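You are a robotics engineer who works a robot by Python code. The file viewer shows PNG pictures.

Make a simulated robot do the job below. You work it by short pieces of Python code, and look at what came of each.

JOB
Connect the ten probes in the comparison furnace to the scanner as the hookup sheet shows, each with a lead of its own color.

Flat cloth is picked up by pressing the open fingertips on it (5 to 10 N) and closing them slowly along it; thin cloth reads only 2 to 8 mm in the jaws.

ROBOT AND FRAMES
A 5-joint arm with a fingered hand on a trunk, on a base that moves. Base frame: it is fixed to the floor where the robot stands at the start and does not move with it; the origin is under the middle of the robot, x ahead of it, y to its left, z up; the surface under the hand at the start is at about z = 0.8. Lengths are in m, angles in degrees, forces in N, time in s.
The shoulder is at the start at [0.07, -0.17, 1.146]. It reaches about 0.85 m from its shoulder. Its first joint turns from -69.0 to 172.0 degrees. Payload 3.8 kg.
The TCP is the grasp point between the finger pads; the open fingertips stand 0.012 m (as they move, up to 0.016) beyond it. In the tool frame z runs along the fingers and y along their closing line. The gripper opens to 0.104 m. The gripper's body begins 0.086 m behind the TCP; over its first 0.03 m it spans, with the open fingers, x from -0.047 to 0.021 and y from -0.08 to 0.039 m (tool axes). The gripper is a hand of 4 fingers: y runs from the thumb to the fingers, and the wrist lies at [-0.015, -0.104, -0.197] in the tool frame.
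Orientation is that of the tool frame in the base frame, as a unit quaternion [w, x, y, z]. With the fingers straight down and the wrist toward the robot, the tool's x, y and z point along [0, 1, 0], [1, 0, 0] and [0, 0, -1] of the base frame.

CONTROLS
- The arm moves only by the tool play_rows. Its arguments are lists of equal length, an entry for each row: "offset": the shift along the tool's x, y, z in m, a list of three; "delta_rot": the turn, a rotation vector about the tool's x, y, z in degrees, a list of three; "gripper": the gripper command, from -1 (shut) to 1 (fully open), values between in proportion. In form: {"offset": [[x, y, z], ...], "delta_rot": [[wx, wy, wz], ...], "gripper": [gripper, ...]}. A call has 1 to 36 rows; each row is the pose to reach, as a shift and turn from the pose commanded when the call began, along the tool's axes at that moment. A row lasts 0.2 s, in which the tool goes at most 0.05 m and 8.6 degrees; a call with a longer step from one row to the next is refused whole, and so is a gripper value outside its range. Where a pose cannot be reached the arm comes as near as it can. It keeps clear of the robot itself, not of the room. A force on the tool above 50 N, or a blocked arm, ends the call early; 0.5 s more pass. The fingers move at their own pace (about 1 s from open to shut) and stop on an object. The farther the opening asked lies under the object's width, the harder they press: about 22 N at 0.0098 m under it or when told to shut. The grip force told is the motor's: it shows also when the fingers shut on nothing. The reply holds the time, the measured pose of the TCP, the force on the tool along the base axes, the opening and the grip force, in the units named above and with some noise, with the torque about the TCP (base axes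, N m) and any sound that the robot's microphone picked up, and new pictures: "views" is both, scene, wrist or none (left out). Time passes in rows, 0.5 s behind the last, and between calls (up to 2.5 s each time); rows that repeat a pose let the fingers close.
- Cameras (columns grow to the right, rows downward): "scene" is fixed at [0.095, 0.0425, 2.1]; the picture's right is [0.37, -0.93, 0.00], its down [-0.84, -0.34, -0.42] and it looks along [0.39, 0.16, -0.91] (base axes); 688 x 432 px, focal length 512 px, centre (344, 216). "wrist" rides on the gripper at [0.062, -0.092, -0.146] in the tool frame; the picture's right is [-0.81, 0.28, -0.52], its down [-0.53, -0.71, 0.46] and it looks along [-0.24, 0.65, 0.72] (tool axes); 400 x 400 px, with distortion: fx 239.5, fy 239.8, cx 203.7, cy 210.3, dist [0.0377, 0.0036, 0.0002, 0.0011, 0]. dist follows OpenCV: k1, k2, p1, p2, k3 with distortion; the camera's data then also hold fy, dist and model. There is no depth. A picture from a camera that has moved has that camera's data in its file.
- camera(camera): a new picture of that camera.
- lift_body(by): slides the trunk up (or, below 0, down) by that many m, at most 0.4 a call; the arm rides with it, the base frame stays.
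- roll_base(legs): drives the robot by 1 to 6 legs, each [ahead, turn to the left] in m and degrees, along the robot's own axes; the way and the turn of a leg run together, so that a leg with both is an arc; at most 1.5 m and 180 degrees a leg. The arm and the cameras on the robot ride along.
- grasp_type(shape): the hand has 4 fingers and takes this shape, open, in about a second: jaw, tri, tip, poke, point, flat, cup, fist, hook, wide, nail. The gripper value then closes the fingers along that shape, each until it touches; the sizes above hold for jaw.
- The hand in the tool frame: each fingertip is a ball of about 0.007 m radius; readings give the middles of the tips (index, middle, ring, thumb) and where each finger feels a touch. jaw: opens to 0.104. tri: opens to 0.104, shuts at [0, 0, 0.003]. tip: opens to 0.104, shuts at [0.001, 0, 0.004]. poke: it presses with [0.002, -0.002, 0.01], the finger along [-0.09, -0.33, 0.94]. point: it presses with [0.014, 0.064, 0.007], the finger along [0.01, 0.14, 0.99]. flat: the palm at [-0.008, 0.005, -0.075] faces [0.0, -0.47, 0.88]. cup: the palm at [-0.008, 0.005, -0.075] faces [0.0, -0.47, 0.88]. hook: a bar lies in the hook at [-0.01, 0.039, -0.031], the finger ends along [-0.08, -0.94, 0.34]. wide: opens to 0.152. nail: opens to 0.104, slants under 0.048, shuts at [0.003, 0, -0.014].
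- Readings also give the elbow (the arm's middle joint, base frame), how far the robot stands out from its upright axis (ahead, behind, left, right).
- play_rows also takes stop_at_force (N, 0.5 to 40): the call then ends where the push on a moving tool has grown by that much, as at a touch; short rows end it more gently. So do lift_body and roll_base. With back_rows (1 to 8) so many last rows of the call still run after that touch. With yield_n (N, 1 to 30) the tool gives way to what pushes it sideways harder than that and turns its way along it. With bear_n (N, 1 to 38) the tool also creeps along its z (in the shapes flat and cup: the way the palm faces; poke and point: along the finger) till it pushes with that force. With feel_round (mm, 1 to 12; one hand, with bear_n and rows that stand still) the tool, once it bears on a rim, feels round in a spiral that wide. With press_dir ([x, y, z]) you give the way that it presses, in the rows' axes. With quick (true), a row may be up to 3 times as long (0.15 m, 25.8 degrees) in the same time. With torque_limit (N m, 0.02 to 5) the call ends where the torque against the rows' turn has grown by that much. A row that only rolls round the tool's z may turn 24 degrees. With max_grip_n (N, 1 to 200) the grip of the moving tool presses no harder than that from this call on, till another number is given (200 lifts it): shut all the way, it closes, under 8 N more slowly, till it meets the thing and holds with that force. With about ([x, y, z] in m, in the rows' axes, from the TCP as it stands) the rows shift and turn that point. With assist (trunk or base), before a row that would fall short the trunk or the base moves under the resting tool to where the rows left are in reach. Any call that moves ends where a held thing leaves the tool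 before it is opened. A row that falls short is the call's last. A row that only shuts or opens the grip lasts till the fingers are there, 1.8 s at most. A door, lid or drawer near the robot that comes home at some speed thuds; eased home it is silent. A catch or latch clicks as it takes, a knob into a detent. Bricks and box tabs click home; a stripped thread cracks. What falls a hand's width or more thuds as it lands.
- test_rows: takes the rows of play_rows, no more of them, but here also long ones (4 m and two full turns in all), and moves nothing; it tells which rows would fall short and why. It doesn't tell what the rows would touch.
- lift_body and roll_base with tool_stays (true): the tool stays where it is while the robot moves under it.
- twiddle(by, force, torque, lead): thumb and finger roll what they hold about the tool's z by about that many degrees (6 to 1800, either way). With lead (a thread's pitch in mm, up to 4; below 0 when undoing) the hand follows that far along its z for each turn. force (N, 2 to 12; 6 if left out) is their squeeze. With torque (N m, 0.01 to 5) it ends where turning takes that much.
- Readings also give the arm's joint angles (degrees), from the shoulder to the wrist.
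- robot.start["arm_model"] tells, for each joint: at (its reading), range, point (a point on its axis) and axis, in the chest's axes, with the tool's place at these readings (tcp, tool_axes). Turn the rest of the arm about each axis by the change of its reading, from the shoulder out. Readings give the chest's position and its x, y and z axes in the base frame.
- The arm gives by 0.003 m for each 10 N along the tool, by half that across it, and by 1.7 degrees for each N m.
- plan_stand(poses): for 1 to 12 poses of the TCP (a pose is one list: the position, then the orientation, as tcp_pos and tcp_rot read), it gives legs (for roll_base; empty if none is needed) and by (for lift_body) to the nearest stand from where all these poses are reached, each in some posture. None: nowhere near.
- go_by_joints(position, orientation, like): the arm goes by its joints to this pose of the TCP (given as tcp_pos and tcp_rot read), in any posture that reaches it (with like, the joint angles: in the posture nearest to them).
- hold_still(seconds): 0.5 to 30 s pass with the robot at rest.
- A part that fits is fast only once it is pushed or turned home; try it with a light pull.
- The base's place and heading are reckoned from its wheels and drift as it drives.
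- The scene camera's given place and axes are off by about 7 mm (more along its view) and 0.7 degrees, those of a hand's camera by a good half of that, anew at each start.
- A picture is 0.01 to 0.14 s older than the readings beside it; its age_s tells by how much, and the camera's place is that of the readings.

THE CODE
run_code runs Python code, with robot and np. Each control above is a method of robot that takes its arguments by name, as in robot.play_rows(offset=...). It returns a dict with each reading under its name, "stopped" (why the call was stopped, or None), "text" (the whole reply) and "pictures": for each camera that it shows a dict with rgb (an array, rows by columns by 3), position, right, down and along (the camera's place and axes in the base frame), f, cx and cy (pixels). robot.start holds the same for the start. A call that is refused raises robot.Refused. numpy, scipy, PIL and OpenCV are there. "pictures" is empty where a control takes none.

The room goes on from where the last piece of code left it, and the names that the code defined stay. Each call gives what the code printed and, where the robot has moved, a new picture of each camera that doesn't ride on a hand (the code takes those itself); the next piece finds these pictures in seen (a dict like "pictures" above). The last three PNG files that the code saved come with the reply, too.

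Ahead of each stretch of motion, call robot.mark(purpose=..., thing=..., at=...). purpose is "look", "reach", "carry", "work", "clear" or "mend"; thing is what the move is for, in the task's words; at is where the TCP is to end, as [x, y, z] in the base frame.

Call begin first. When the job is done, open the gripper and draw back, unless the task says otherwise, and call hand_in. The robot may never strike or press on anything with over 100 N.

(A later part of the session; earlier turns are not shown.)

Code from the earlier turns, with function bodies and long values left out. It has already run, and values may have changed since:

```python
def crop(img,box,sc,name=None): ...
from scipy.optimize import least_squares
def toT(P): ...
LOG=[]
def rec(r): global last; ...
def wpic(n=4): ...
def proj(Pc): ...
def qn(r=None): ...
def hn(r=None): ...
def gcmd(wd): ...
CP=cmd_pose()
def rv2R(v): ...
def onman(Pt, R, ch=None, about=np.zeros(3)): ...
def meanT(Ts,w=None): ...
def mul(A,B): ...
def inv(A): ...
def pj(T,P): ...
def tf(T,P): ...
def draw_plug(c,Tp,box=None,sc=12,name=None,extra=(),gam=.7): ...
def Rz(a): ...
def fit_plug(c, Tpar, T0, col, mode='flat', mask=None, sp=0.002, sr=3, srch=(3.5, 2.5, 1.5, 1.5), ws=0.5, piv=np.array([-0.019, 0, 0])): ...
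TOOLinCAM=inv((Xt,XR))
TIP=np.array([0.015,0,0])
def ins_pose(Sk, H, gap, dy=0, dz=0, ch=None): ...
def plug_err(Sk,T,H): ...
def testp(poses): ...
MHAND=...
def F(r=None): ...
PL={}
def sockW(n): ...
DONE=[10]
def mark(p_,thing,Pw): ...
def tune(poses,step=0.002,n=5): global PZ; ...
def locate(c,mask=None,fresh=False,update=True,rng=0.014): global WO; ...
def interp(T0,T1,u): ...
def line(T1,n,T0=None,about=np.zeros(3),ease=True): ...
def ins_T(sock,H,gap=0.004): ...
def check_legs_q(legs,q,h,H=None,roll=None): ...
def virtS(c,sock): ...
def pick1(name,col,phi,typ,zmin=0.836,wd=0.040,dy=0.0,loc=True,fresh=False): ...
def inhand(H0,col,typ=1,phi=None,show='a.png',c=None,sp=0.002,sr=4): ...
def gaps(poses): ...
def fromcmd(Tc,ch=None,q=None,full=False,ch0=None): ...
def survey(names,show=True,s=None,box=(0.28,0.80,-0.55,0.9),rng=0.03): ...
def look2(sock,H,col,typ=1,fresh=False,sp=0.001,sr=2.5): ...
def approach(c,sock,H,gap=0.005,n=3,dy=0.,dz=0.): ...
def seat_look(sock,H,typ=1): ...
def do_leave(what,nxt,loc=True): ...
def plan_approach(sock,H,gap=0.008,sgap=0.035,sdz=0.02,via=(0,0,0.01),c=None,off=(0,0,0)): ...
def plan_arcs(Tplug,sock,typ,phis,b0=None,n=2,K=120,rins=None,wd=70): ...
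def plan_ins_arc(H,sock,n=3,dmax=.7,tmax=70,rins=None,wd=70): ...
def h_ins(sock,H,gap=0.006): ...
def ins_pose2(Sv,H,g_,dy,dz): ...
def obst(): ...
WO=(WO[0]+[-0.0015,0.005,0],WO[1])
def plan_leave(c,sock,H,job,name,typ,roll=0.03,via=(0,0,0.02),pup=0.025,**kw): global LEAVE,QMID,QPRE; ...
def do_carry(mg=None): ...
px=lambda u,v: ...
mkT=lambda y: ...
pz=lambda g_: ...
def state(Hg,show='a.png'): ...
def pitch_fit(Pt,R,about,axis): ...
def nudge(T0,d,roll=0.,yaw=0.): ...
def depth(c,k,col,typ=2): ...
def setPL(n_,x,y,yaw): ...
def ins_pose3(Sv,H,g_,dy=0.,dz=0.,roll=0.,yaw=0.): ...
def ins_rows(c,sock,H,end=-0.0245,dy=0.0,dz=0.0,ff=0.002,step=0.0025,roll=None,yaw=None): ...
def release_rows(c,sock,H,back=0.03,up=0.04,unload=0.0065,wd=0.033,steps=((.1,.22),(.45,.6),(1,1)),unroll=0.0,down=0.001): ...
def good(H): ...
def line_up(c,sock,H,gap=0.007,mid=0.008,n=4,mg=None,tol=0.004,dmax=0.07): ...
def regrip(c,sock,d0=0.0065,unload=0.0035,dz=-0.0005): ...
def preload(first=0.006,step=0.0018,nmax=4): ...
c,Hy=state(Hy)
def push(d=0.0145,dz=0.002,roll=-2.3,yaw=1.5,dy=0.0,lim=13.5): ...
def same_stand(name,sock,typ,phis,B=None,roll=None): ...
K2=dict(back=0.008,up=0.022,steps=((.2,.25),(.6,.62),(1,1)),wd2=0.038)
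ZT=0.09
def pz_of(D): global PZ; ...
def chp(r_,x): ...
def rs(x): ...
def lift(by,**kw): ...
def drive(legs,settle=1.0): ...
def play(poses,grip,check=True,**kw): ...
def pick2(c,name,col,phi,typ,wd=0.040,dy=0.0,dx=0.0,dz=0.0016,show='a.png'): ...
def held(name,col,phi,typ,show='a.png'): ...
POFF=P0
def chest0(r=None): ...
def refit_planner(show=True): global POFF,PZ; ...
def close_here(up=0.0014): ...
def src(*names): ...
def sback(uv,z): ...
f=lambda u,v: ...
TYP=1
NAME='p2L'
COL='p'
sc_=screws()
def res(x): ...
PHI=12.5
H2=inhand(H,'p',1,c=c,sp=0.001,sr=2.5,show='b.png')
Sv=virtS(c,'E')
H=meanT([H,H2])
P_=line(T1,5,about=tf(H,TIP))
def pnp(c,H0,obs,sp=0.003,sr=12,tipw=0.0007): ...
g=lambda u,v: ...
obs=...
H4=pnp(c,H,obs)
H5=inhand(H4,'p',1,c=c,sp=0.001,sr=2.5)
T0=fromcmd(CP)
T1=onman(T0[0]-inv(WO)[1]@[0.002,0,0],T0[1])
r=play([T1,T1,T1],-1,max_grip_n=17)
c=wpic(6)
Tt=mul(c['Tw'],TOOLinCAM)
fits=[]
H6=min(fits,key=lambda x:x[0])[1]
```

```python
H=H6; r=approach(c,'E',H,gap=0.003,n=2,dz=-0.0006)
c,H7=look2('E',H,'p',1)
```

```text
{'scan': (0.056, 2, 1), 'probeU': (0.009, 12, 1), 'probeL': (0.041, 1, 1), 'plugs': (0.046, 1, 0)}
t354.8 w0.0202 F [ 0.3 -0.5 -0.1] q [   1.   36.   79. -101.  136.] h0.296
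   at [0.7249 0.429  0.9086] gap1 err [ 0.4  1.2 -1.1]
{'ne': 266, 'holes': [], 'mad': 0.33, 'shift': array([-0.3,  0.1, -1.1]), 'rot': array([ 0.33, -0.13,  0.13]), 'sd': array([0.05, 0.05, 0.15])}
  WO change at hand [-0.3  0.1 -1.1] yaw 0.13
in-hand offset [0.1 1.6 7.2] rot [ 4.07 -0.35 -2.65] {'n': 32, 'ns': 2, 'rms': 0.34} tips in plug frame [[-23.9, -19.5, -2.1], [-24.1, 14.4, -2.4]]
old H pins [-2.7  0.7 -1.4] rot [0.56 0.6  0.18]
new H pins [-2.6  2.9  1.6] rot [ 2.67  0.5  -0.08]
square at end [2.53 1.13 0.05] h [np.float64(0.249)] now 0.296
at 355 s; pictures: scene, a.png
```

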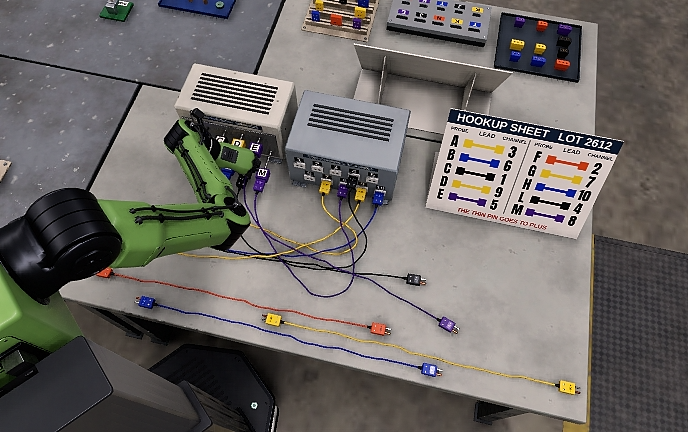

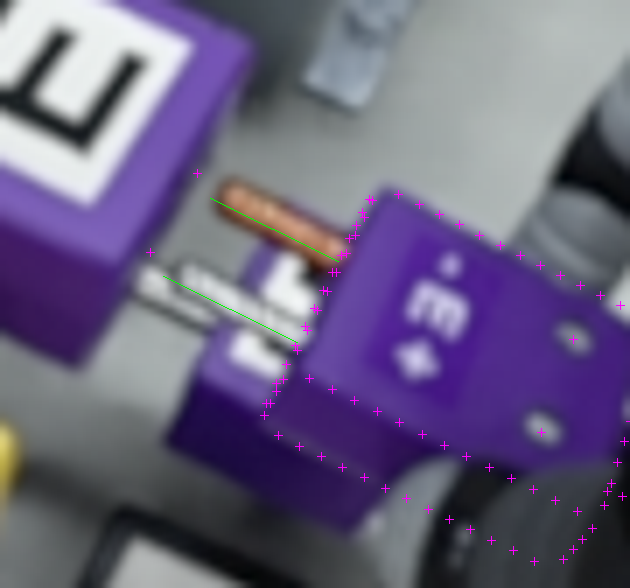

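```python
def enter(c,sock,H,dy=0.,dz=0.,d=0.0055,lim=3.0):
    Sv=virtS(c,sock); g0=-plug_err(Sv,fromcmd(CP),H)[0][0]; ga=min(g0-0.0007,0.0018)
    gs=np.r_[([(g0+ga)/2] if g0-ga>0.002 else []),ga,np.linspace(ga,-d,5)[1:]]
    P_=[ins_pose2(Sv,H,g_,dy,dz) if TYP==1 else ins_pose3(Sv,H,g_,dy,dz)[0] for g_ in gs]
    r=play(P_,-1,stop_at_force=lim); print('cmd pins',(plug_err(Sv,fromcmd(CP),H)[0]*1e3).round(1)); return r
mark('work','purple lead\'s plug into probe E',ins_T('E',H,-0.015)[0])
r=enter(c,'E',H,dy=-0.0002,dz=-0.0008)
c,H8=look2('E',H,'p',1)
```

```text
t356.3 w0.0213 F [-2.2 -1.  -0.4] q [   2.   36.   77. -100.  135.] h0.296
   at [0.7313 0.4279 0.9099] gap2 err [-1.   0.8 -0.2]
cmd pins [ 5.3 -0.1 -0.6]
{'ne': 287, 'holes': [], 'mad': 0.3, 'shift': array([ 0.3, -0.2, -0.7]), 'rot': array([ 0.28, -0.08, -0.08]), 'sd': array([0.05, 0.04, 0.15])}
  WO change at hand [ 0.3 -0.2 -0.7] yaw -0.08
in-hand offset [-0.3  2.4  7.1] rot [ 3.05 -0.72 -0.39] {'n': 33, 'ns': 2, 'rms': 0.18} tips in plug frame [[-23.8, -19.3, -1.4], [-24.2, 14.0, -3.6]]
old H pins [ 4.2 -1.5 -0.1] rot [ 0.57  0.39 -0.49]
new H pins [3.9 2.8 3.2] rot [ 1.67 -0.09  1.53]
square at end [1.59 0.64 0.02] h [np.float64(0.264)] now 0.296
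at 356 s; pictures: scene, a.png
```

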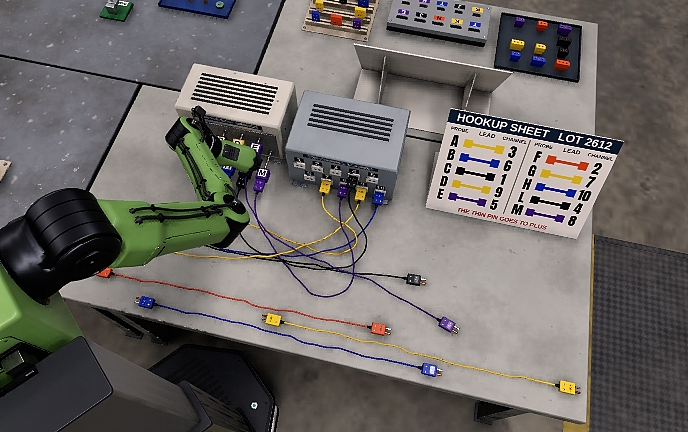

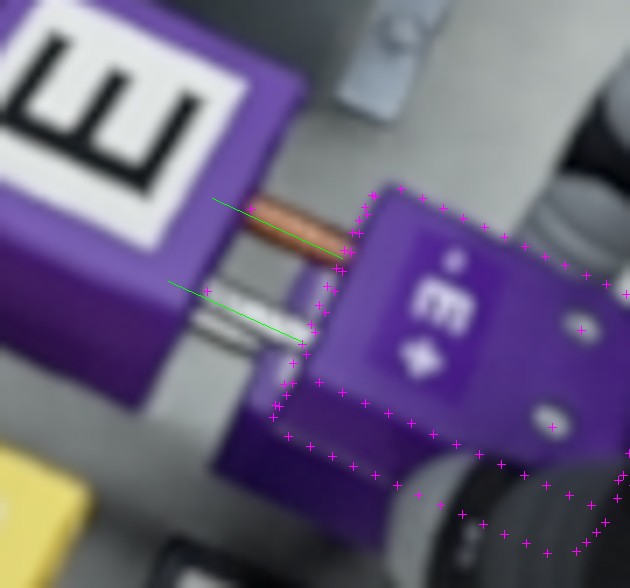

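```python
Hk=interp(H,H8,0.3); print(plug_err(sockW('E'),mul(c['Tw'],TOOLinCAM),Hk))
P_,Sv=ins_rows(c,'E',Hk,end=-0.0245,dy=-0.0002,dz=0.0003,ff=0.001); print(len(P_),gaps(P_))
r=play(P_,-1,stop_at_force=18,max_grip_n=200); print('grip',r['finger_force'],'cmd',plug_err(Sv,fromcmd(CP),Hk)[0])
c=seat_look('E',Hk); d=depth(c,'E','p',1)
```

```text
(array([ 0.0041, -0.0002,  0.0009]), array([0.9 , 0.24, 0.12]))
10 [1, 1, 1, 1, 1, 1, 1, 1, 0, 0, 0]
t358.7 w0.0208 F [-17.   -0.7   4. ] q [  5.  36.  72. -98. 133.] h0.296
   at [0.7442 0.4263 0.9098] gap9 err [-8.6 -0.6 -0.9]
grip 22.0 cmd [ 0.0244 -0.001   0.0015]
{'ne': 213, 'holes': [], 'mad': 0.37, 'shift': array([-0. ,  0.7, -0.9]), 'rot': array([ 0.33, -0.16,  0.12]), 'sd': array([0.05, 0.05, 0.16])}
  WO change at hand [-0.   0.7 -0.9] yaw 0.12
tool-based pins [16.8 -0.2 -0. ]
depth in E 14.8 mm rms 0.34 n 41
at 359 s; pictures: scene, b.png
```

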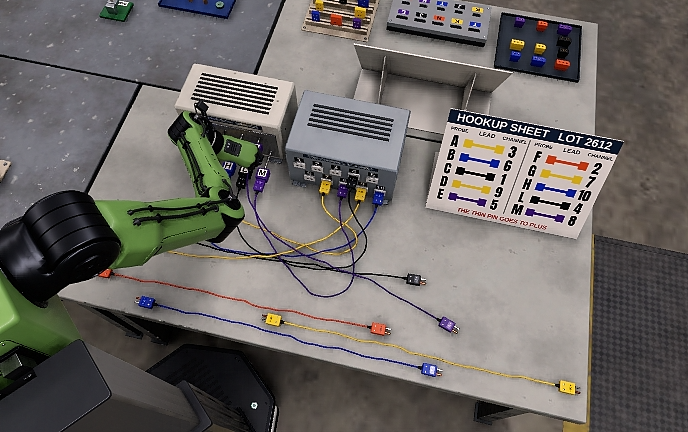

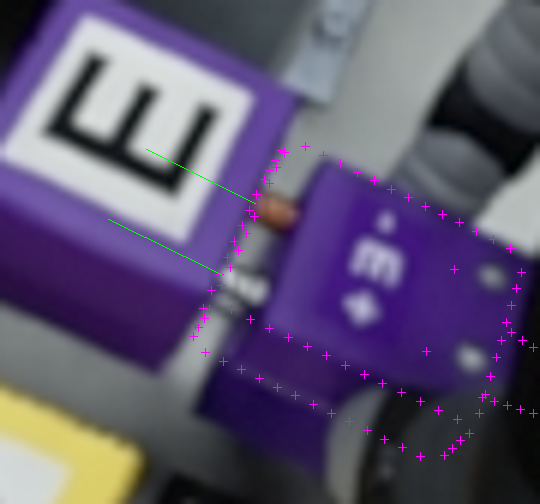

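```python
c=wpic(8); locate(c,MHAND); Tt=mul(c['Tw'],TOOLinCAM); S=sockW('E')
print(last['ft_force'],last['ft_torque'],toT(last['ft_torque']),F(),last['fingertips'],last['touch'])
print('torque world',WO[1]@toT(last['ft_torque']))
for g0 in(0.004,0.0055):
    Hy,info=fit_plug(c,TOOLinCAM,mul(inv(Tt),(S[0]-[g0,0,0],S[1])),'p','free',MHAND,sp=(0.002,0.0003,0.0003),sr=(2,2,2),srch=(2.5,1.5,1.5)); e=plug_err(S,Tt,Hy)
    print((e[0]*1e3).round(1),e[1],{k:info[k] for k in('n','ns','rms')},(tf(inv(Hy),np.array(last['fingertips'])[[0,3]])*1e3).round(1).tolist())
draw_plug(c,mul(TOOLinCAM,Hy),box=(125,205,235,305),sc=9,name='a.png')
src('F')
```

```text
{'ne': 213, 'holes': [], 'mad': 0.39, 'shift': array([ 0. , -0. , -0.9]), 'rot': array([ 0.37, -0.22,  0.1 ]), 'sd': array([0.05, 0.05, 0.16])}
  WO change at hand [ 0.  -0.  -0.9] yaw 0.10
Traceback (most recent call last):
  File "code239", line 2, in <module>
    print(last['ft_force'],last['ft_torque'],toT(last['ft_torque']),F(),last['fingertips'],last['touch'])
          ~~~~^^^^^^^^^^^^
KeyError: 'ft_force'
at 359 s; pictures: none, as the robot has not moved
```

```python
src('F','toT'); print([k for k in last.keys()])
print(last['ft_torque'],F(),last['fingertips'],last['touch'])
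print('torque world',WO[1]@toT(last['ft_torque']))
for g0 in(0.004,0.0055):
    Hy,info=fit_plug(c,TOOLinCAM,mul(inv(Tt),(S[0]-[g0,0,0],S[1])),'p','free',MHAND,sp=(0.002,0.0003,0.0003),sr=(2,2,2),srch=(2.5,1.5,1.5)); e=plug_err(S,Tt,Hy)
    print((e[0]*1e3).round(1),e[1],{k:info[k] for k in('n','ns','rms')},(tf(inv(Hy),np.array(last['fingertips'])[[0,3]])*1e3).round(1).tolist())
draw_plug(c,mul(TOOLinCAM,Hy),box=(125,205,235,305),sc=9,name='a.png')
for r_ in LOG:
    if 'heard' in r_ : print(r_['clock'],r_['heard'],r_['finger_force'],r_['ft_torque'],[v for k,v in r_.items() if 'force' in k and k!='finger_force'])
```

```text
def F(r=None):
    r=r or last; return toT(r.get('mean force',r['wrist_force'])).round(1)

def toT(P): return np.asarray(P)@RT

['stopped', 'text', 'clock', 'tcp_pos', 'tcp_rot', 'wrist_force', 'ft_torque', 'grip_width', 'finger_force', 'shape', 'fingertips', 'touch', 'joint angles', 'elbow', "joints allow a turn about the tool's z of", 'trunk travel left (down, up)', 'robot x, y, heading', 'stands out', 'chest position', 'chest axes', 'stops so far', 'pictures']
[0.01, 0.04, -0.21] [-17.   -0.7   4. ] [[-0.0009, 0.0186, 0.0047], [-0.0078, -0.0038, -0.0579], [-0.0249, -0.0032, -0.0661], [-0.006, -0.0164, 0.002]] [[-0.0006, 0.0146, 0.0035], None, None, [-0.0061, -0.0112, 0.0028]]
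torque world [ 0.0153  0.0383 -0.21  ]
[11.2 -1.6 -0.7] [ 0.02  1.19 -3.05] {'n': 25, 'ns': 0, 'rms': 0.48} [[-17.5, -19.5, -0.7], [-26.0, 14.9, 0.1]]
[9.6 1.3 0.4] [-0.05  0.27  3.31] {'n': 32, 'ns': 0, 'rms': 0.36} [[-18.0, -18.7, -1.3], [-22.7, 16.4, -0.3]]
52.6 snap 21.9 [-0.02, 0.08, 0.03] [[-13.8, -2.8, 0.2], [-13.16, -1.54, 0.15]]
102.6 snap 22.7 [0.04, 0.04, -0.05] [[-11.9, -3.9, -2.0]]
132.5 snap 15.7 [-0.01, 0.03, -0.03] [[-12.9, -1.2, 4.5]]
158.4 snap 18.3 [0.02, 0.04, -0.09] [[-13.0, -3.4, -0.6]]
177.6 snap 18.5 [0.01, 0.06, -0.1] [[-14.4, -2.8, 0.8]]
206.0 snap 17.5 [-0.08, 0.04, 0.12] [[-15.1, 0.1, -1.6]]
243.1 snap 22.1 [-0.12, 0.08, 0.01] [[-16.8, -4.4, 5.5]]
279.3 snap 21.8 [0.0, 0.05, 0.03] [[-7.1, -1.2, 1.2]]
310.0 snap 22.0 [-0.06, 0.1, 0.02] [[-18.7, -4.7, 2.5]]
at 359 s; pictures: a.png
```

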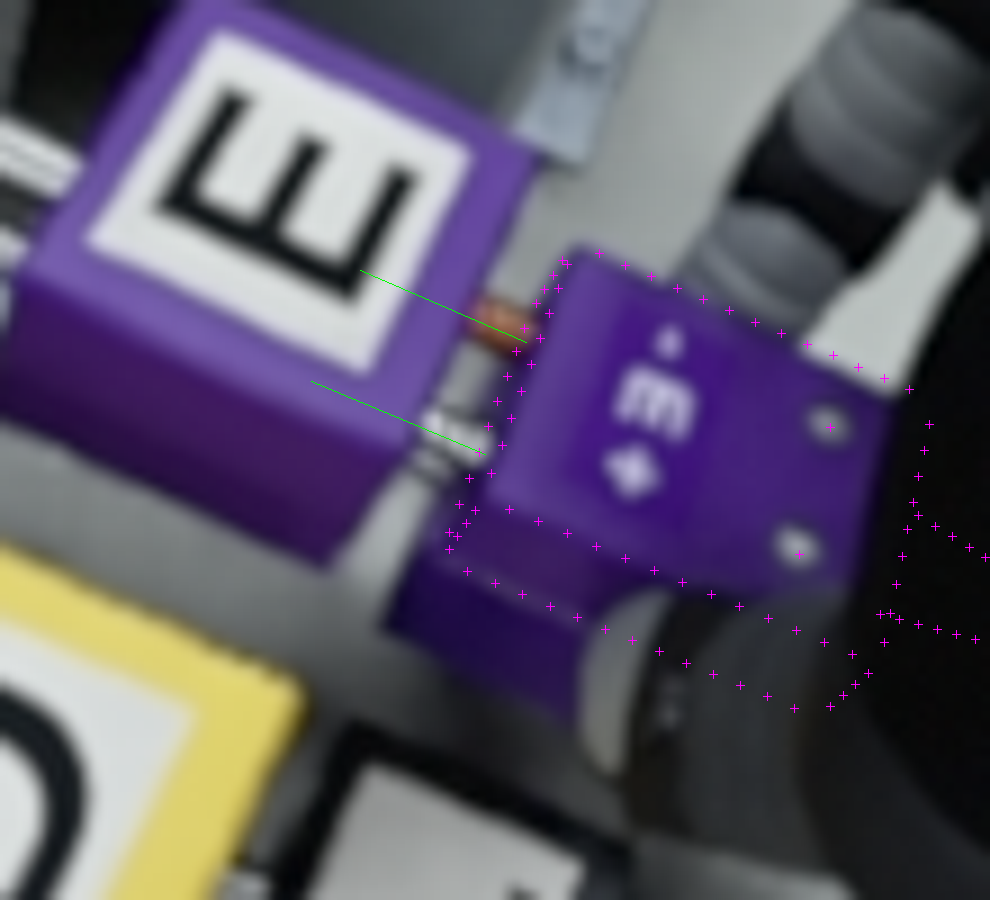

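```python
T0=fromcmd(CP); Ts=[nudge(T0,[0.0005*u,0.003*u,0.001*u],0,-3*u) for u in(.35,.7,1)]; print([t[1] for t in Ts])
r=play([t[0] for t in Ts]+[Ts[-1][0]],-1,stop_at_force=8); print('grip',r['finger_force'],'torque',toT(r['ft_torque']).round(2),r['fingertips'][0],r['fingertips'][3])
c=seat_look('E',Hk)
```

```text
[np.float64(0.20451115832434116), np.float64(0.4230806586539539), np.float64(0.6200925554016508)]
t359.8 w0.0208 F [-10.4  -3.8   1.2] q [  7.  36.  69. -99. 134.] h0.296 HEARD snap
   at [0.7486 0.429  0.91  ] gap6 err [-4.8 -0.9 -2.2]
grip 22.1 torque [-0.01  0.03 -0.1 ] [0.0, 0.0183, 0.0031] [-0.0061, -0.0146, 0.0008]
{'ne': 168, 'holes': [], 'mad': 0.28, 'shift': array([-0. , -0. , -0.5]), 'rot': array([ 0.11, -0.14, -0.24]), 'sd': array([0.05, 0.05, 0.16])}
  WO change at hand [-0.  -0.  -0.5] yaw -0.24
tool-based pins [21.  -0.7  0.5]
at 360 s; pictures: scene, b.png
```

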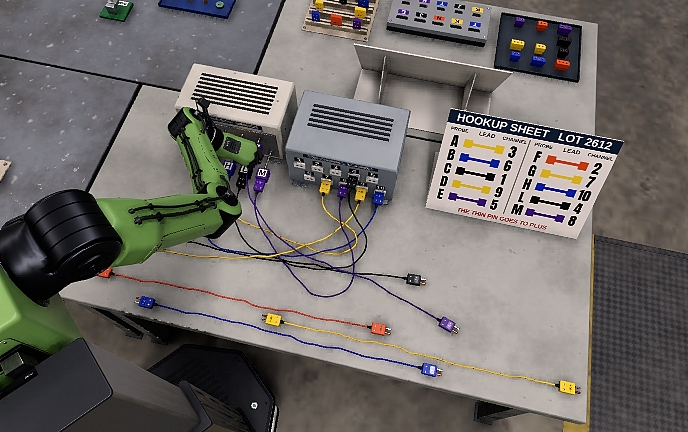

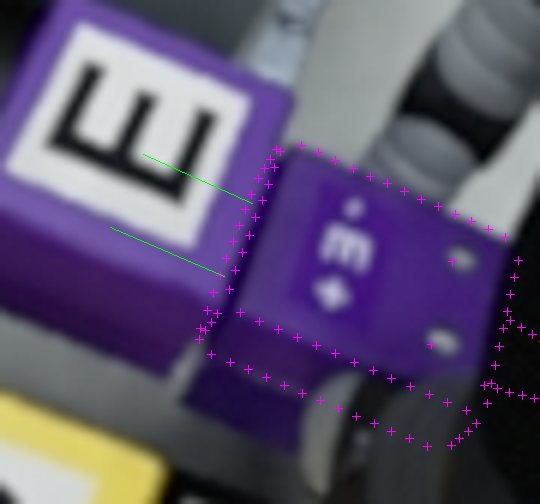

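```python
d=depth(c,'E','p',1)
T0=fromcmd(CP); Ts=[nudge(T0,[0.003*u,0.0005*u,0.0007*u],0,0)[0] for u in(.5,1)]
r=play(Ts,-1,stop_at_force=7); print('grip',r['finger_force'],'torque',toT(r['ft_torque']).round(2))
c=seat_look('E',Hk); d=depth(c,'E','p',1)
```

```text
depth in E 13.9 mm rms 0.23 n 35
t360.6 w0.0208 F [-12.8  -4.    0.7] q [  8.  36.  68. -99. 134.] h0.296
   at [0.7482 0.4288 0.9109] gap9 err [-8.1 -1.2 -1.7]
grip 21.5 torque [ 0.01  0.07 -0.08]
{'ne': 162, 'holes': [], 'mad': 0.23, 'shift': array([ 0.8, -0.1, -0.6]), 'rot': array([ 0.1 , -0.04, -0.01]), 'sd': array([0.05, 0.06, 0.17])}
  WO change at hand [ 0.8 -0.1 -0.6] yaw -0.01
tool-based pins [22.5 -0.7  0.4]
depth in E 14.3 mm rms 0.42 n 37
at 361 s; pictures: scene, b.png
```

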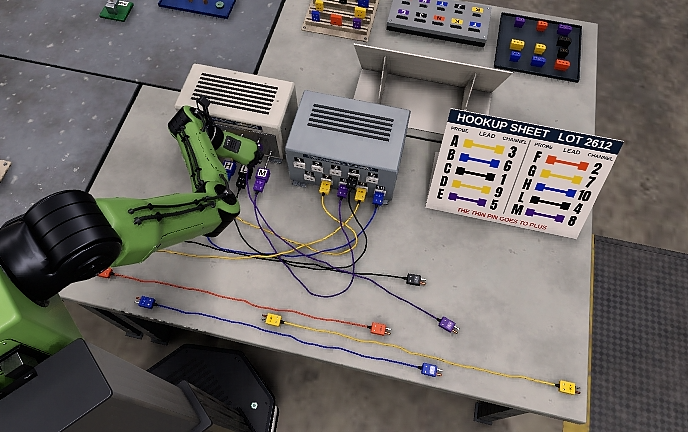

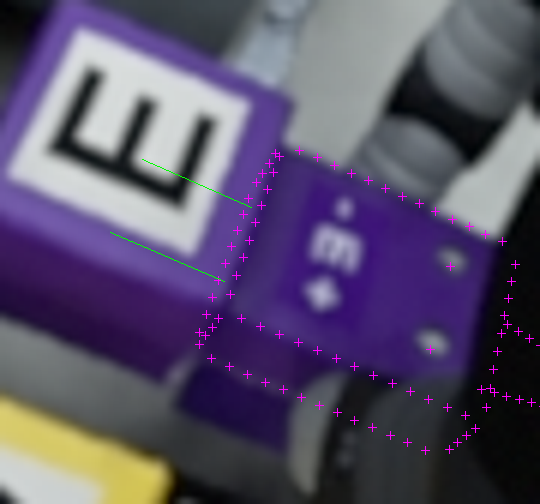

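```python
DONE.append('E'); H=Hk
survey({'p2R':(0.445,-0.17,-105),'k2R':None,'rR':None,'b2R':None,'y3R':None,'y3L':None})
out=plan_arcs(PL['p2R'],5,2,[25,30,35],K=80)
```

```text
p2R score 0.70 [ 0.454 -0.165] yaw -108
k2R score 0.32 [ 0.552 -0.063] yaw -88
rR score 0.59 [0.405 0.003] yaw -88
b2R score 0.50 [ 0.334 -0.138] yaw -92
y3R score 0.62 [ 0.368 -0.468] yaw -92
y3L score 0.59 [0.368 0.268] yaw 88
0 c128 phi25 [[0.0, 36.23], [-0.6, -14.85]] [-0.02, -0.07, 72.5] h0.215 M23 q[-47, 41, 114, -97, 105] Dx1.9 Sl-1.7 
      arc [0.24, -15.0] detour 0.00 s0.25 [0.08, 0.14, 57.5] h0.287 M23 q[-47, 70, 87, 3, 28] Dx2.1 Sl3.7
1 c134 phi25 [[0.0, 34.89], [-0.64, -18.5]] [-0.06, -0.1, 67.5] h0.206 M23 q[-35, 42, 110, -100, 94] Dx1.5 Sl-1.7 
      arc [0.3, -12.0] detour 0.00 s1.00 [0.08, 0.16, 55.5] h0.283 M23 q[-47, 71, 87, 5, 28] Dx2.3 Sl4.2
2 c118 phi30 [[0.0, 36.8], [-0.57, -12.91]] [-0.0, -0.05, 75.0] h0.215 M23 q[-51, 39, 114, -99, 106] Dx2.0 Sl-1.6 
      arc [0.18, -15.0] detour 0.00 s0.25 [0.07, 0.12, 60.0] h0.300 M23 q[-42, 63, 85, 0, 20] Dx1.6 Sl2.2
3 c122 phi30 [[0.0, 37.86], [-0.58, -18.97]] [-0.02, -0.05, 70.0] h0.207 M23 q[-46, 41, 113, -101, 100] Dx1.8 Sl-1.8 
      arc [0.22, -13.5] detour 0.00 s0.25 [0.08, 0.15, 56.5] h0.293 M22 q[-43, 65, 87, 1, 20] Dx1.7 Sl2.6
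4 c113 phi35 [[0.0, 37.67], [-0.52, -16.28]] [-0.0, 0.0, 72.5] h0.214 M22 q[-54, 40, 111, -98, 103] Dx1.9 Sl-1.6 
      arc [0.16, -16.5] detour 0.00 s0.00 [0.07, 0.14, 56.0] h0.299 M22 q[-39, 60, 85, 0, 11] Dx1.5 Sl1.9
5 c116 phi35 [[0.0, 35.36], [-0.58, -13.97]] [-0.02, -0.05, 72.5] h0.218 M23 q[-44, 39, 109, -103, 97] Dx1.7 Sl-1.7 
      arc [0.18, -13.5] detour 0.00 s0.25 [0.05, 0.11, 59.0] h0.298 M23 q[-37, 60, 84, -1, 13] Dx1.5 Sl1.8
at 361 s; pictures: a.png
```

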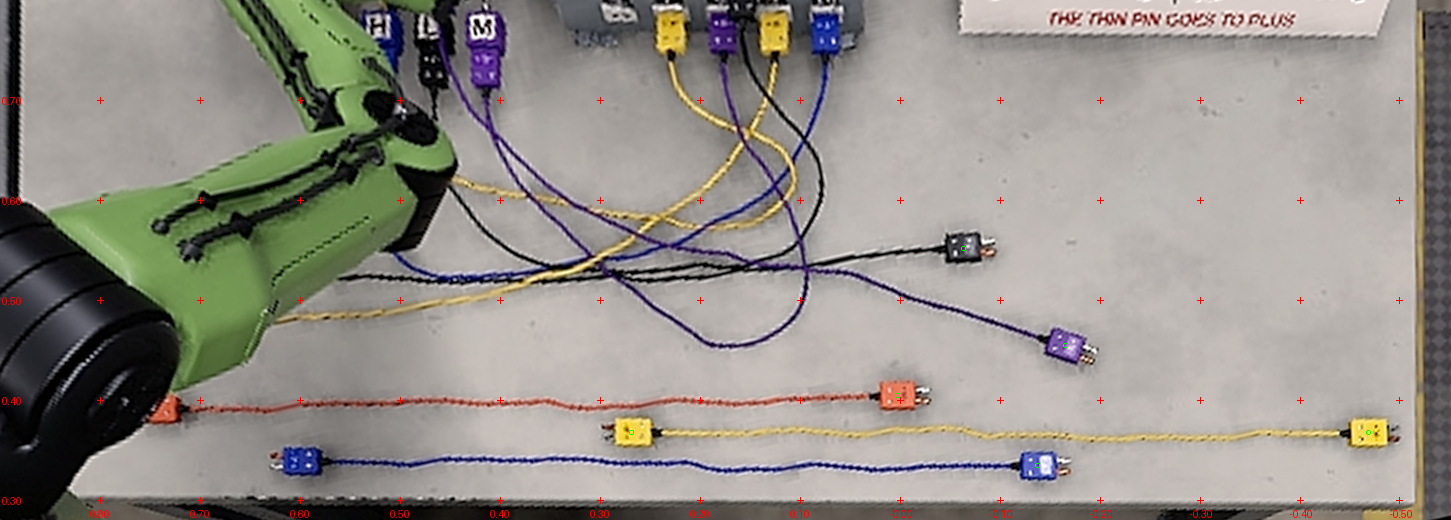

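```python
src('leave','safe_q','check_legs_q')
def release_rows(c,sock,H,back=0.03,up=0.04,unload=0.0065,wd=0.033,steps=((.1,.22),(.45,.6),(1,1)),unroll=0.0,down=0.001,side=0.0,unyaw=None):
    T0=fromcmd(CP); A=inv(WO)[1]; ax=A@[1,0,0]; Z=np.array([0,0,1.]); unyaw=-0.6*unroll if unyaw is None else unyaw
    T1=nudge(T0,[-unload,side,-down],unroll,unyaw)[0] if (unroll or unyaw) else onman(T0[0]+A@[-unload,side,-down],T0[1]); P_=[T1,T1]
    for a,b in steps: P_.append(onman(T1[0]-ax*back*a+Z*up*b,P_[-1][1]))
    return P_,[-1]+[gcmd(wd)]*4
plan_leave(c,'E',H,out[4],'p2R',2,unload=0.008,side=-0.002,wd=0.034,down=0.0005)
print(ZT if 'ZT' in globals() else None,K2)
```

```text
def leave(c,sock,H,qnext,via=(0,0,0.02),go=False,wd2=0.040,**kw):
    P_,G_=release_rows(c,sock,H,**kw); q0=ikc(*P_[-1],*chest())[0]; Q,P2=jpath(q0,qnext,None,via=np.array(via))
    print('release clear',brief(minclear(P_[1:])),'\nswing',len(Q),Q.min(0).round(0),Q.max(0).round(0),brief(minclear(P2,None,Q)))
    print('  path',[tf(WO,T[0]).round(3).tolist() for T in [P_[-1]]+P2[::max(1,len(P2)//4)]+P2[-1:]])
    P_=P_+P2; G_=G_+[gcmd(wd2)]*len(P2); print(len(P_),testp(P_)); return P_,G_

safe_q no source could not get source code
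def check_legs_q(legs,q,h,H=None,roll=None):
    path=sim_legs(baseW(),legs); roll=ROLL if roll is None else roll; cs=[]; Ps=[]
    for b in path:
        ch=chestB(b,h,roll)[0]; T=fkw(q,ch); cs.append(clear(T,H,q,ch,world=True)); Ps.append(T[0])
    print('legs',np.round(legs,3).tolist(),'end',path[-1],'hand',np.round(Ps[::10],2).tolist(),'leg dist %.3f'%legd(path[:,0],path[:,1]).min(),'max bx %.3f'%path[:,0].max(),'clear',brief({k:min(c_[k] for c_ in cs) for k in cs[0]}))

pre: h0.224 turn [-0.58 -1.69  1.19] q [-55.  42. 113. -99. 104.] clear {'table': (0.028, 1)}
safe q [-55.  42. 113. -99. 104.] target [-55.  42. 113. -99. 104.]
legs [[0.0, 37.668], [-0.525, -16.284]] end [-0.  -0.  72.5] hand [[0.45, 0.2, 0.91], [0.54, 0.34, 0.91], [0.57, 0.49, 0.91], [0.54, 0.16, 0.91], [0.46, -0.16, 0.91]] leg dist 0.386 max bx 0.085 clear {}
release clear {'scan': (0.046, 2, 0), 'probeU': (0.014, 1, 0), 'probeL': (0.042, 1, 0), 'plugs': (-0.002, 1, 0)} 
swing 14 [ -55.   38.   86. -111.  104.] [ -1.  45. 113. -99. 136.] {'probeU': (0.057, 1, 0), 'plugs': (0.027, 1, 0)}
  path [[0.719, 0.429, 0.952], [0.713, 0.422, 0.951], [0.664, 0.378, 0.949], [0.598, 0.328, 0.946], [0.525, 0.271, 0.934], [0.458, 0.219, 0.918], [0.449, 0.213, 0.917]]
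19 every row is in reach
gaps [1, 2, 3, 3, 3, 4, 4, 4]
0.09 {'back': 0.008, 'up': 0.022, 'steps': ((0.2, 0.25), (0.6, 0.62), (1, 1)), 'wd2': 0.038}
at 361 s; pictures: scene
```

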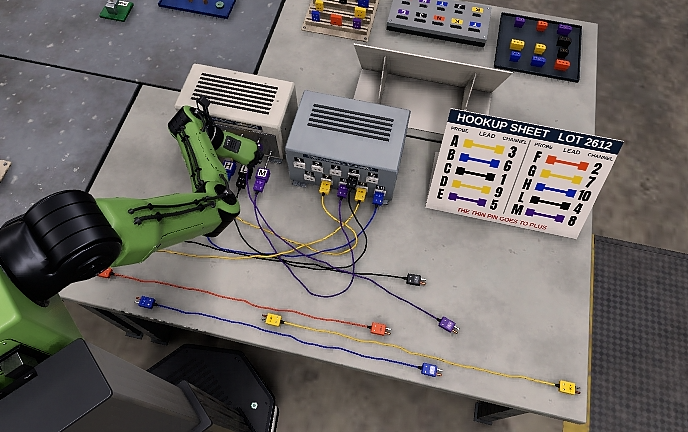

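```python
c=do_leave('purple lead\'s plug in probe E','purple lead\'s other plug')
```

```text
t362.8 w0.0349 F [-0.9 -0.5  0.2] q [   1.   38.   86. -111.  137.] h0.296
   at [0.717  0.4283 0.9505] gap4 err [-2.1 -0.2 -1.4]
t366.0 w0.0396 F [0.4 1.2 0. ] q [-55.  42. 113. -99. 104.] h0.296
   at [0.4552 0.2158 0.9167] gap10 err [ 6.2  2.6 -0.2]
t371.2 w0.0394 F [ 0.3 -0.2 -0.3] q [ -56.   43.  117. -102.  106.] h0.295
   at [ 0.4617 -0.1457  0.9265] gap22
  base [ 0.0016  0.0098 72.7162] roll 0.0392 pitch -0.0001 poff [ 4. -2. -1.]
coarse [0. 0. 0.] 0
{'ne': 0, 'holes': [], 'mad': None, 'shift': array([0., 0., 0.]), 'rot': array([0., 0., 0.]), 'sd': array([2., 2., 2.])}
  WO change at hand [0. 0. 0.] yaw 0.00
at 372 s; pictures: scene, b.png
```

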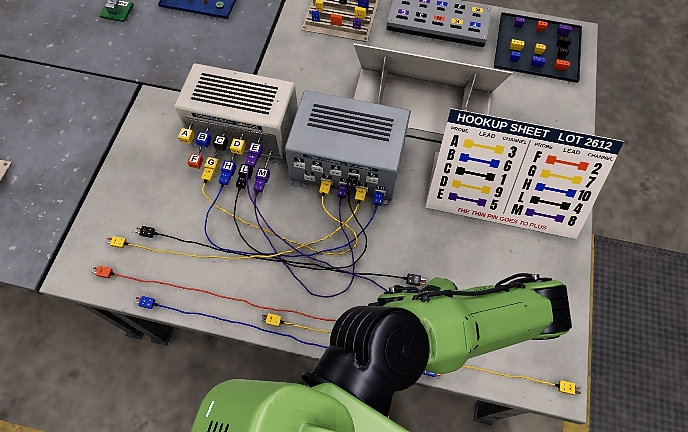

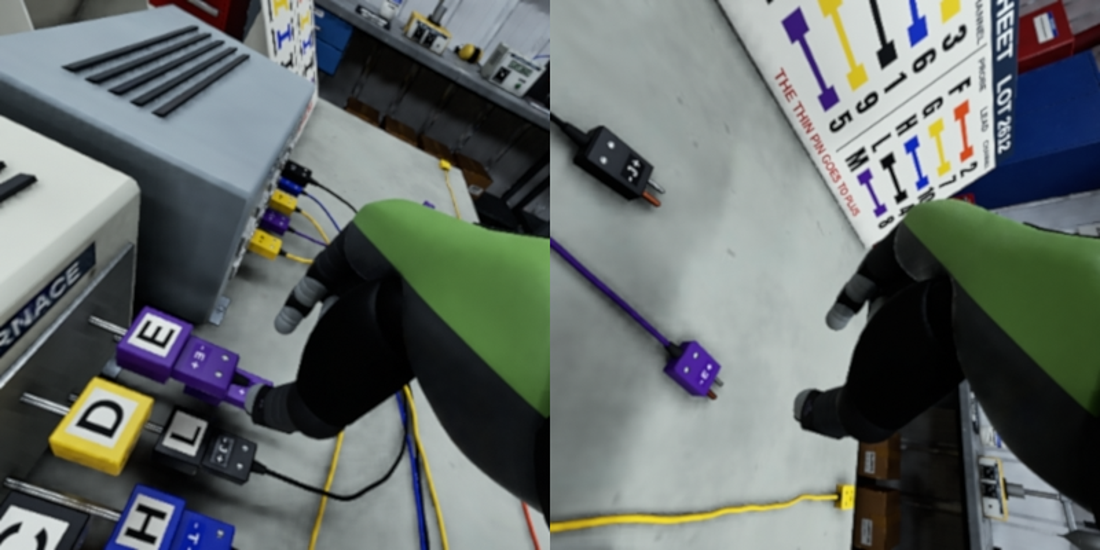

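```python
c=pick1(NAME,COL,PHI,TYP,wd=0.038,loc=False)
```

```text
h exact [(np.float64(0.214), array([-55. ,  40.4, 110.8, -96.1, 103.9]))] by -0.081
t373.7 w0.0394 F [-0.3 -0.5  0.4] q [ -56.   43.  117. -102.  106.] h0.214
   at [ 0.4596 -0.1444  0.8442] gap19 err [-2.1  1.3 -1.3]
p2R score 0.69 mid [ 0.4581 -0.1654  0.8064] yaw -107.6 moved [ 3.6 -0.4  0. ] {'n': 61, 'ns': 2, 'rms': 0.13}
to go [  0.8 -13.7 -29.1] [ 0.52  2.14 -1.39] off-square [-0.11 -0.35  0.25] M19 {'table': (0.004, 1)}
at 374 s; pictures: scene, a.png
```

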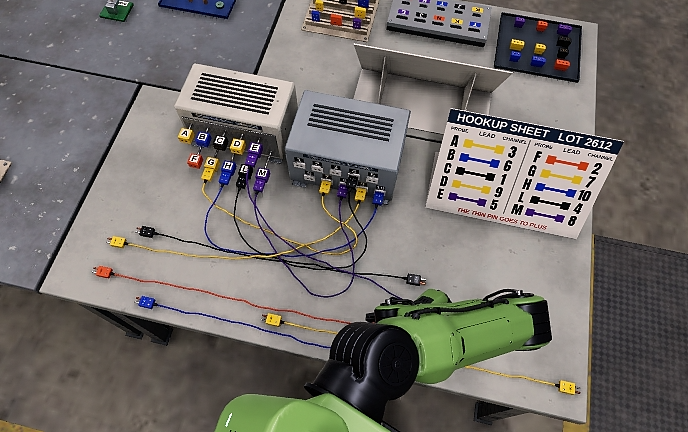

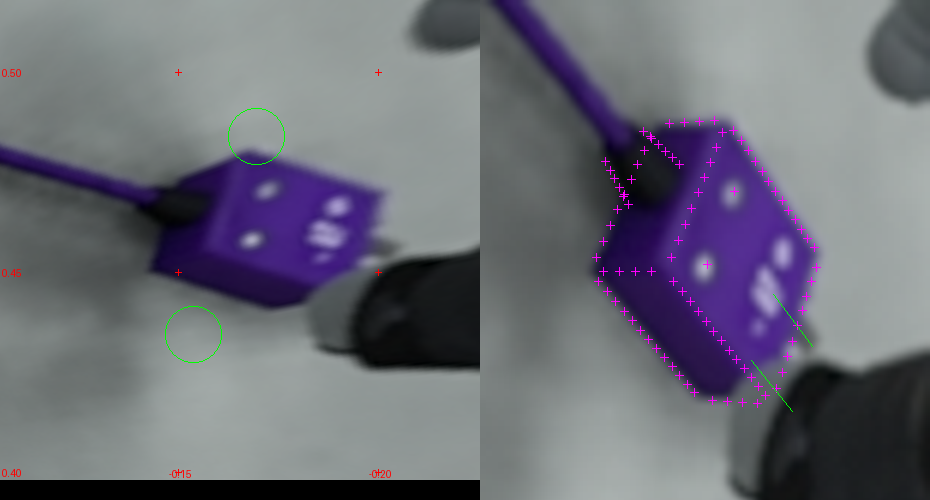

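```python
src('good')
H=pick2(c,NAME,COL,PHI,TYP,wd=0.038,dz=0.0014)
if H is not None: print(good(H))
```

```text
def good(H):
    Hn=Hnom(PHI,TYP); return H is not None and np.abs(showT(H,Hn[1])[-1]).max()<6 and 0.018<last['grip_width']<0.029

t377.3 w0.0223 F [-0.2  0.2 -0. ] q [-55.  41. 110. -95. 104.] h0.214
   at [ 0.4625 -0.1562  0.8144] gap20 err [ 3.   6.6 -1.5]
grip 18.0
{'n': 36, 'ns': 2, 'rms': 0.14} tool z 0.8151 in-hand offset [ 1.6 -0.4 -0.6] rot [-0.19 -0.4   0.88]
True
at 377 s; pictures: scene, a.png
```

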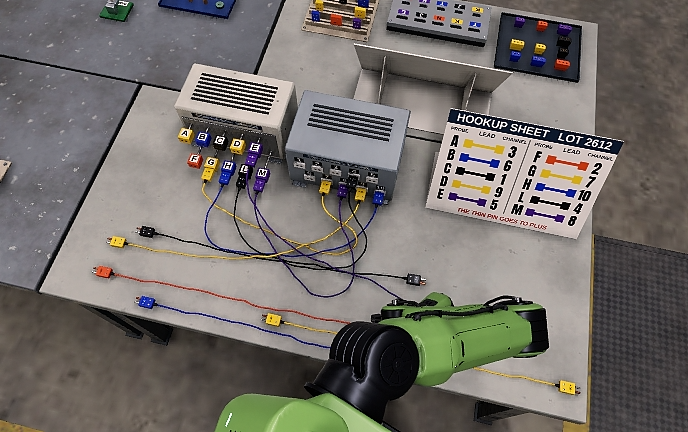

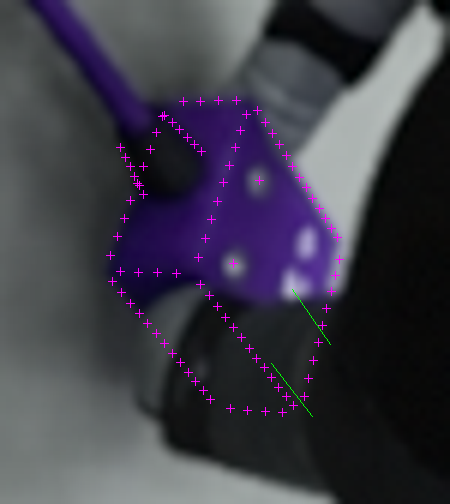

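```python
SOCK=5; o2=plan_ins_arc(H,SOCK); print(o2[0])
```

```text
0 c51 arc [  0.11 -13.  ] detour 0.01 s0.00 [0.05, 0.11, 59.72] h0.299 M24 q[-37, 61, 83, -1, 15] Dx1.5 Sl1.8
1 c52 arc [  0.15 -17.  ] detour 0.01 s0.00 [0.07, 0.14, 55.72] h0.296 M22 q[-39, 61, 86, -1, 13] Dx1.6 Sl1.9
2 c55 arc [  0.17 -21.  ] detour 0.02 s0.00 [0.08, 0.16, 51.72] h0.272 M17 q[-40, 65, 93, -4, 15] Dx1.8 Sl2.5
([np.float64(0.11), np.float64(-13.0)], array([ 0.0459,  0.1103, 59.7162]), np.float64(0.2996723824002556), np.float64(0.0))
at 377 s; pictures: none, as the robot has not moved
```

```python
o=o2[1]; mark('carry','purple lead\'s plug to channel 5',ins_T(SOCK,H,0.007)[0])
check_legs_q([o[0]],qn(),0.294,H,roll=0.03)
r=lift(0.294-hn()); print('grip',r['finger_force'])
if not r['stopped']: r=drive([o[0]]); print('grip',r['finger_force'])
c=wpic(4); H2=inhand(H,COL,TYP,c=c,sp=0.001,sr=2.5); crop(c['rgb'],(0,0,400,400),2,'b.png')
hi=h_ins(SOCK,H)
P_=plan_approach(SOCK,H,gap=0.022,sgap=0.05,sdz=0.015,via=(0,0,0.015))
```

```text
legs [[0.15, -17.0]] end [ 0.0666  0.1444 55.7162] hand [[0.46, -0.15, 0.9], [0.46, -0.15, 0.9], [0.45, -0.15, 0.9]] leg dist 0.553 max bx 0.067 clear {}
t378.5 w0.0222 F [-0.3  0.2 -0.2] q [-55.  41. 111. -96. 104.] h0.294
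   at [ 0.4625 -0.1564  0.8966] gap21 err [ 0.  -0.2  2.2]
grip 17.4
t380.1 w0.0222 F [-0.4 -0.2 -0.5] q [-55.  41. 109. -94. 104.] h0.292
   at [ 0.4508 -0.1503  0.8921] gap14
  base [ 0.0625  0.145  55.6162] roll 0.0285 pitch 0.0002 poff [ 4. -4.  0.]
grip 17.8
in-hand offset [ 1.3 -0.4 -1. ] rot [-0.35  0.83 -0.51] {'n': 36, 'ns': 2, 'rms': 0.27} tips in plug frame [[-25.2, 17.5, 4.3], [-25.3, -17.0, 6.5]]
ins [0.06, 0.14, 55.62] h0.284 M16 q[-39, 63, 85, 1, 15] Dx1.8 Sl2.1
rows 23 [-58.  41.  90. -93.  15.] [-42.  71. 116.  -3. 103.] end rot [-1.84  2.05  0.61] {'scan': (0.022, 13, 22), 'plugs': (0.015, 0, 22)} gaps [12, 12, 9, 5, 4, 9, 16]
  path [[0.452, -0.15, 0.894], [0.494, -0.108, 0.902], [0.535, -0.059, 0.911], [0.579, -0.007, 0.916], [0.629, 0.049, 0.92], [0.68, 0.103, 0.933], [0.701, 0.098, 0.916]] would fall short: row 15, 16, 17, 18, 19, 20, 21, 22, 23 (row 15: the arm can't take that pose from this posture; short by 0.012 m and 3.0 degrees; no clear posture reaches the last pose from here; with assist the robot looks for a place from which the rows are in reach)
at 381 s; pictures: scene, a.png, b.png
```

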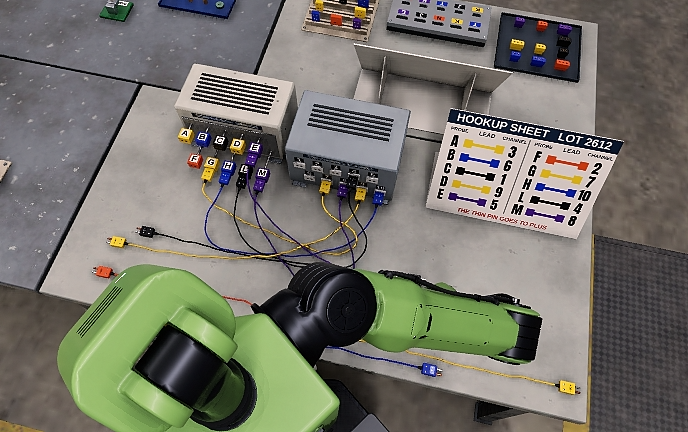

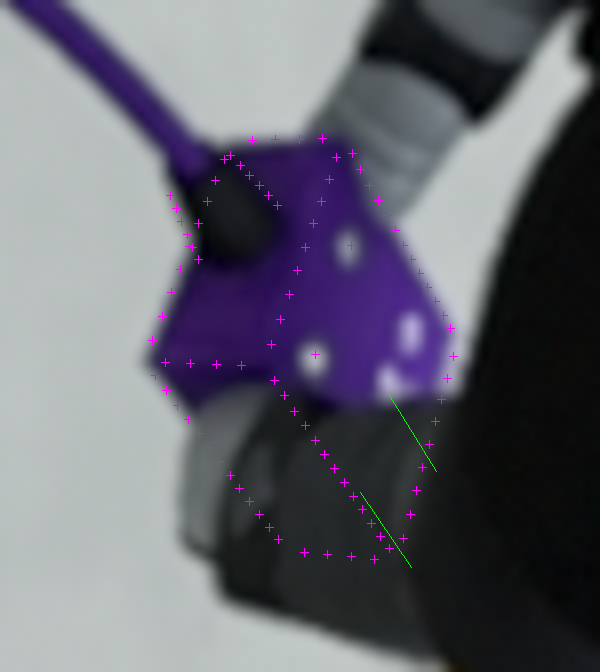

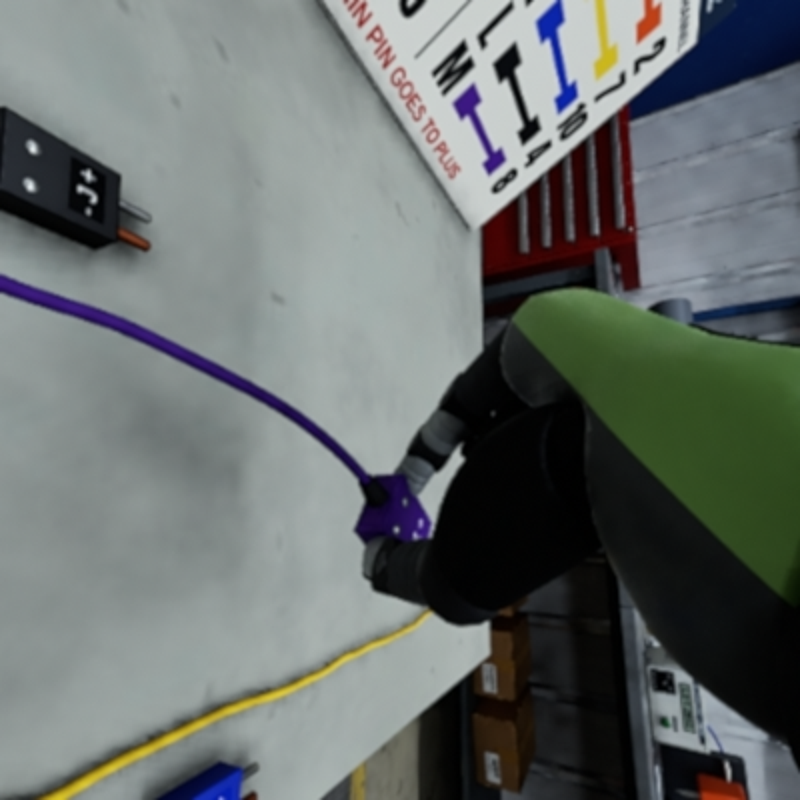

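```python
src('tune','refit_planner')
H=meanT([H,H2]); ok=tune(P_); print(ok,POFF,testp(P_),gaps(P_))
```

```text
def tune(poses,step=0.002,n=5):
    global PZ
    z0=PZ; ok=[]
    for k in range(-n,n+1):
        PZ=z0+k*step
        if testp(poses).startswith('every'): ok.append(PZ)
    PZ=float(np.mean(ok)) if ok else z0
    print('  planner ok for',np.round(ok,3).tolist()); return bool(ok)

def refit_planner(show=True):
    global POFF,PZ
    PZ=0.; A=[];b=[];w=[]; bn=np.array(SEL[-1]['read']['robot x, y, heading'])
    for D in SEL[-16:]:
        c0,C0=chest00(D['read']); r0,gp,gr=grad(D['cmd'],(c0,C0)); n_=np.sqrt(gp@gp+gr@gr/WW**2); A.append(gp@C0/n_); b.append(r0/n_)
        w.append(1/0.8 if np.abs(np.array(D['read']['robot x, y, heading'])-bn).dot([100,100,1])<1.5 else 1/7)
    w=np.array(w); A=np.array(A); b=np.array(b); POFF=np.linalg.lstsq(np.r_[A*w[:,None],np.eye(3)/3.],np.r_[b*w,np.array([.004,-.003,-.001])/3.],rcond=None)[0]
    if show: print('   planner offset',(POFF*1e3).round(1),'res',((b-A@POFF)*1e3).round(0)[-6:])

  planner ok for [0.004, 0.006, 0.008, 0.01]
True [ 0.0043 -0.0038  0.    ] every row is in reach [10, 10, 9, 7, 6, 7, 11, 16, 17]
at 381 s; pictures: scene
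```

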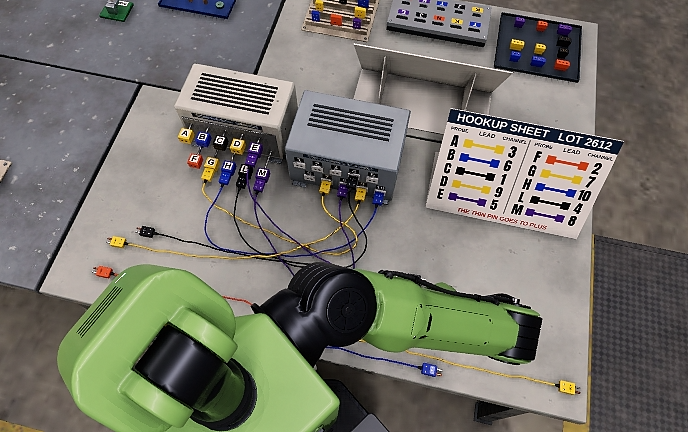

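```python
r=play(P_,-1); print('grip',r['finger_force'])
c,H2=look2(SOCK,H,COL,TYP,fresh=True); crop(c['rgb'],(0,0,400,400),2,'b.png')
```

```text
t386.4 w0.0222 F [ 0.3  0.2 -0.2] q [-42.  62.  90.  -2.  15.] h0.292
   at [0.7001 0.0987 0.9141] gap19 err [-1.   0.8 -1.6]
grip 18.0
coarse [ 0. -1.  0.] 14.8
{'ne': 175, 'holes': ['6+', '6-'], 'mad': 0.27, 'shift': array([-1.4, -0.7,  0.2]), 'rot': array([-0.01, -0.14, -0.04]), 'sd': array([0.4 , 0.12, 0.16])}
  WO change at hand [-1.4 -1.7  0.2] yaw -0.04
in-hand offset [ 2.  -0.2 -0.8] rot [-0.6  -4.18  0.32] {'n': 33, 'ns': 2, 'rms': 0.38} tips in plug frame [[-25.2, 17.4, 4.7], [-25.6, -17.2, 6.8]]
old H pins [-23.6  -0.9  -1.1] rot [-1.54  2.46  0.01]
new H pins [-23.   -0.6   1.5] rot [-1.88 -1.93  0.19]
square at end [ 3.49 -5.11 -2.08] h [np.float64(0.256)] now 0.292
at 386 s; pictures: scene, a.png, b.png
```

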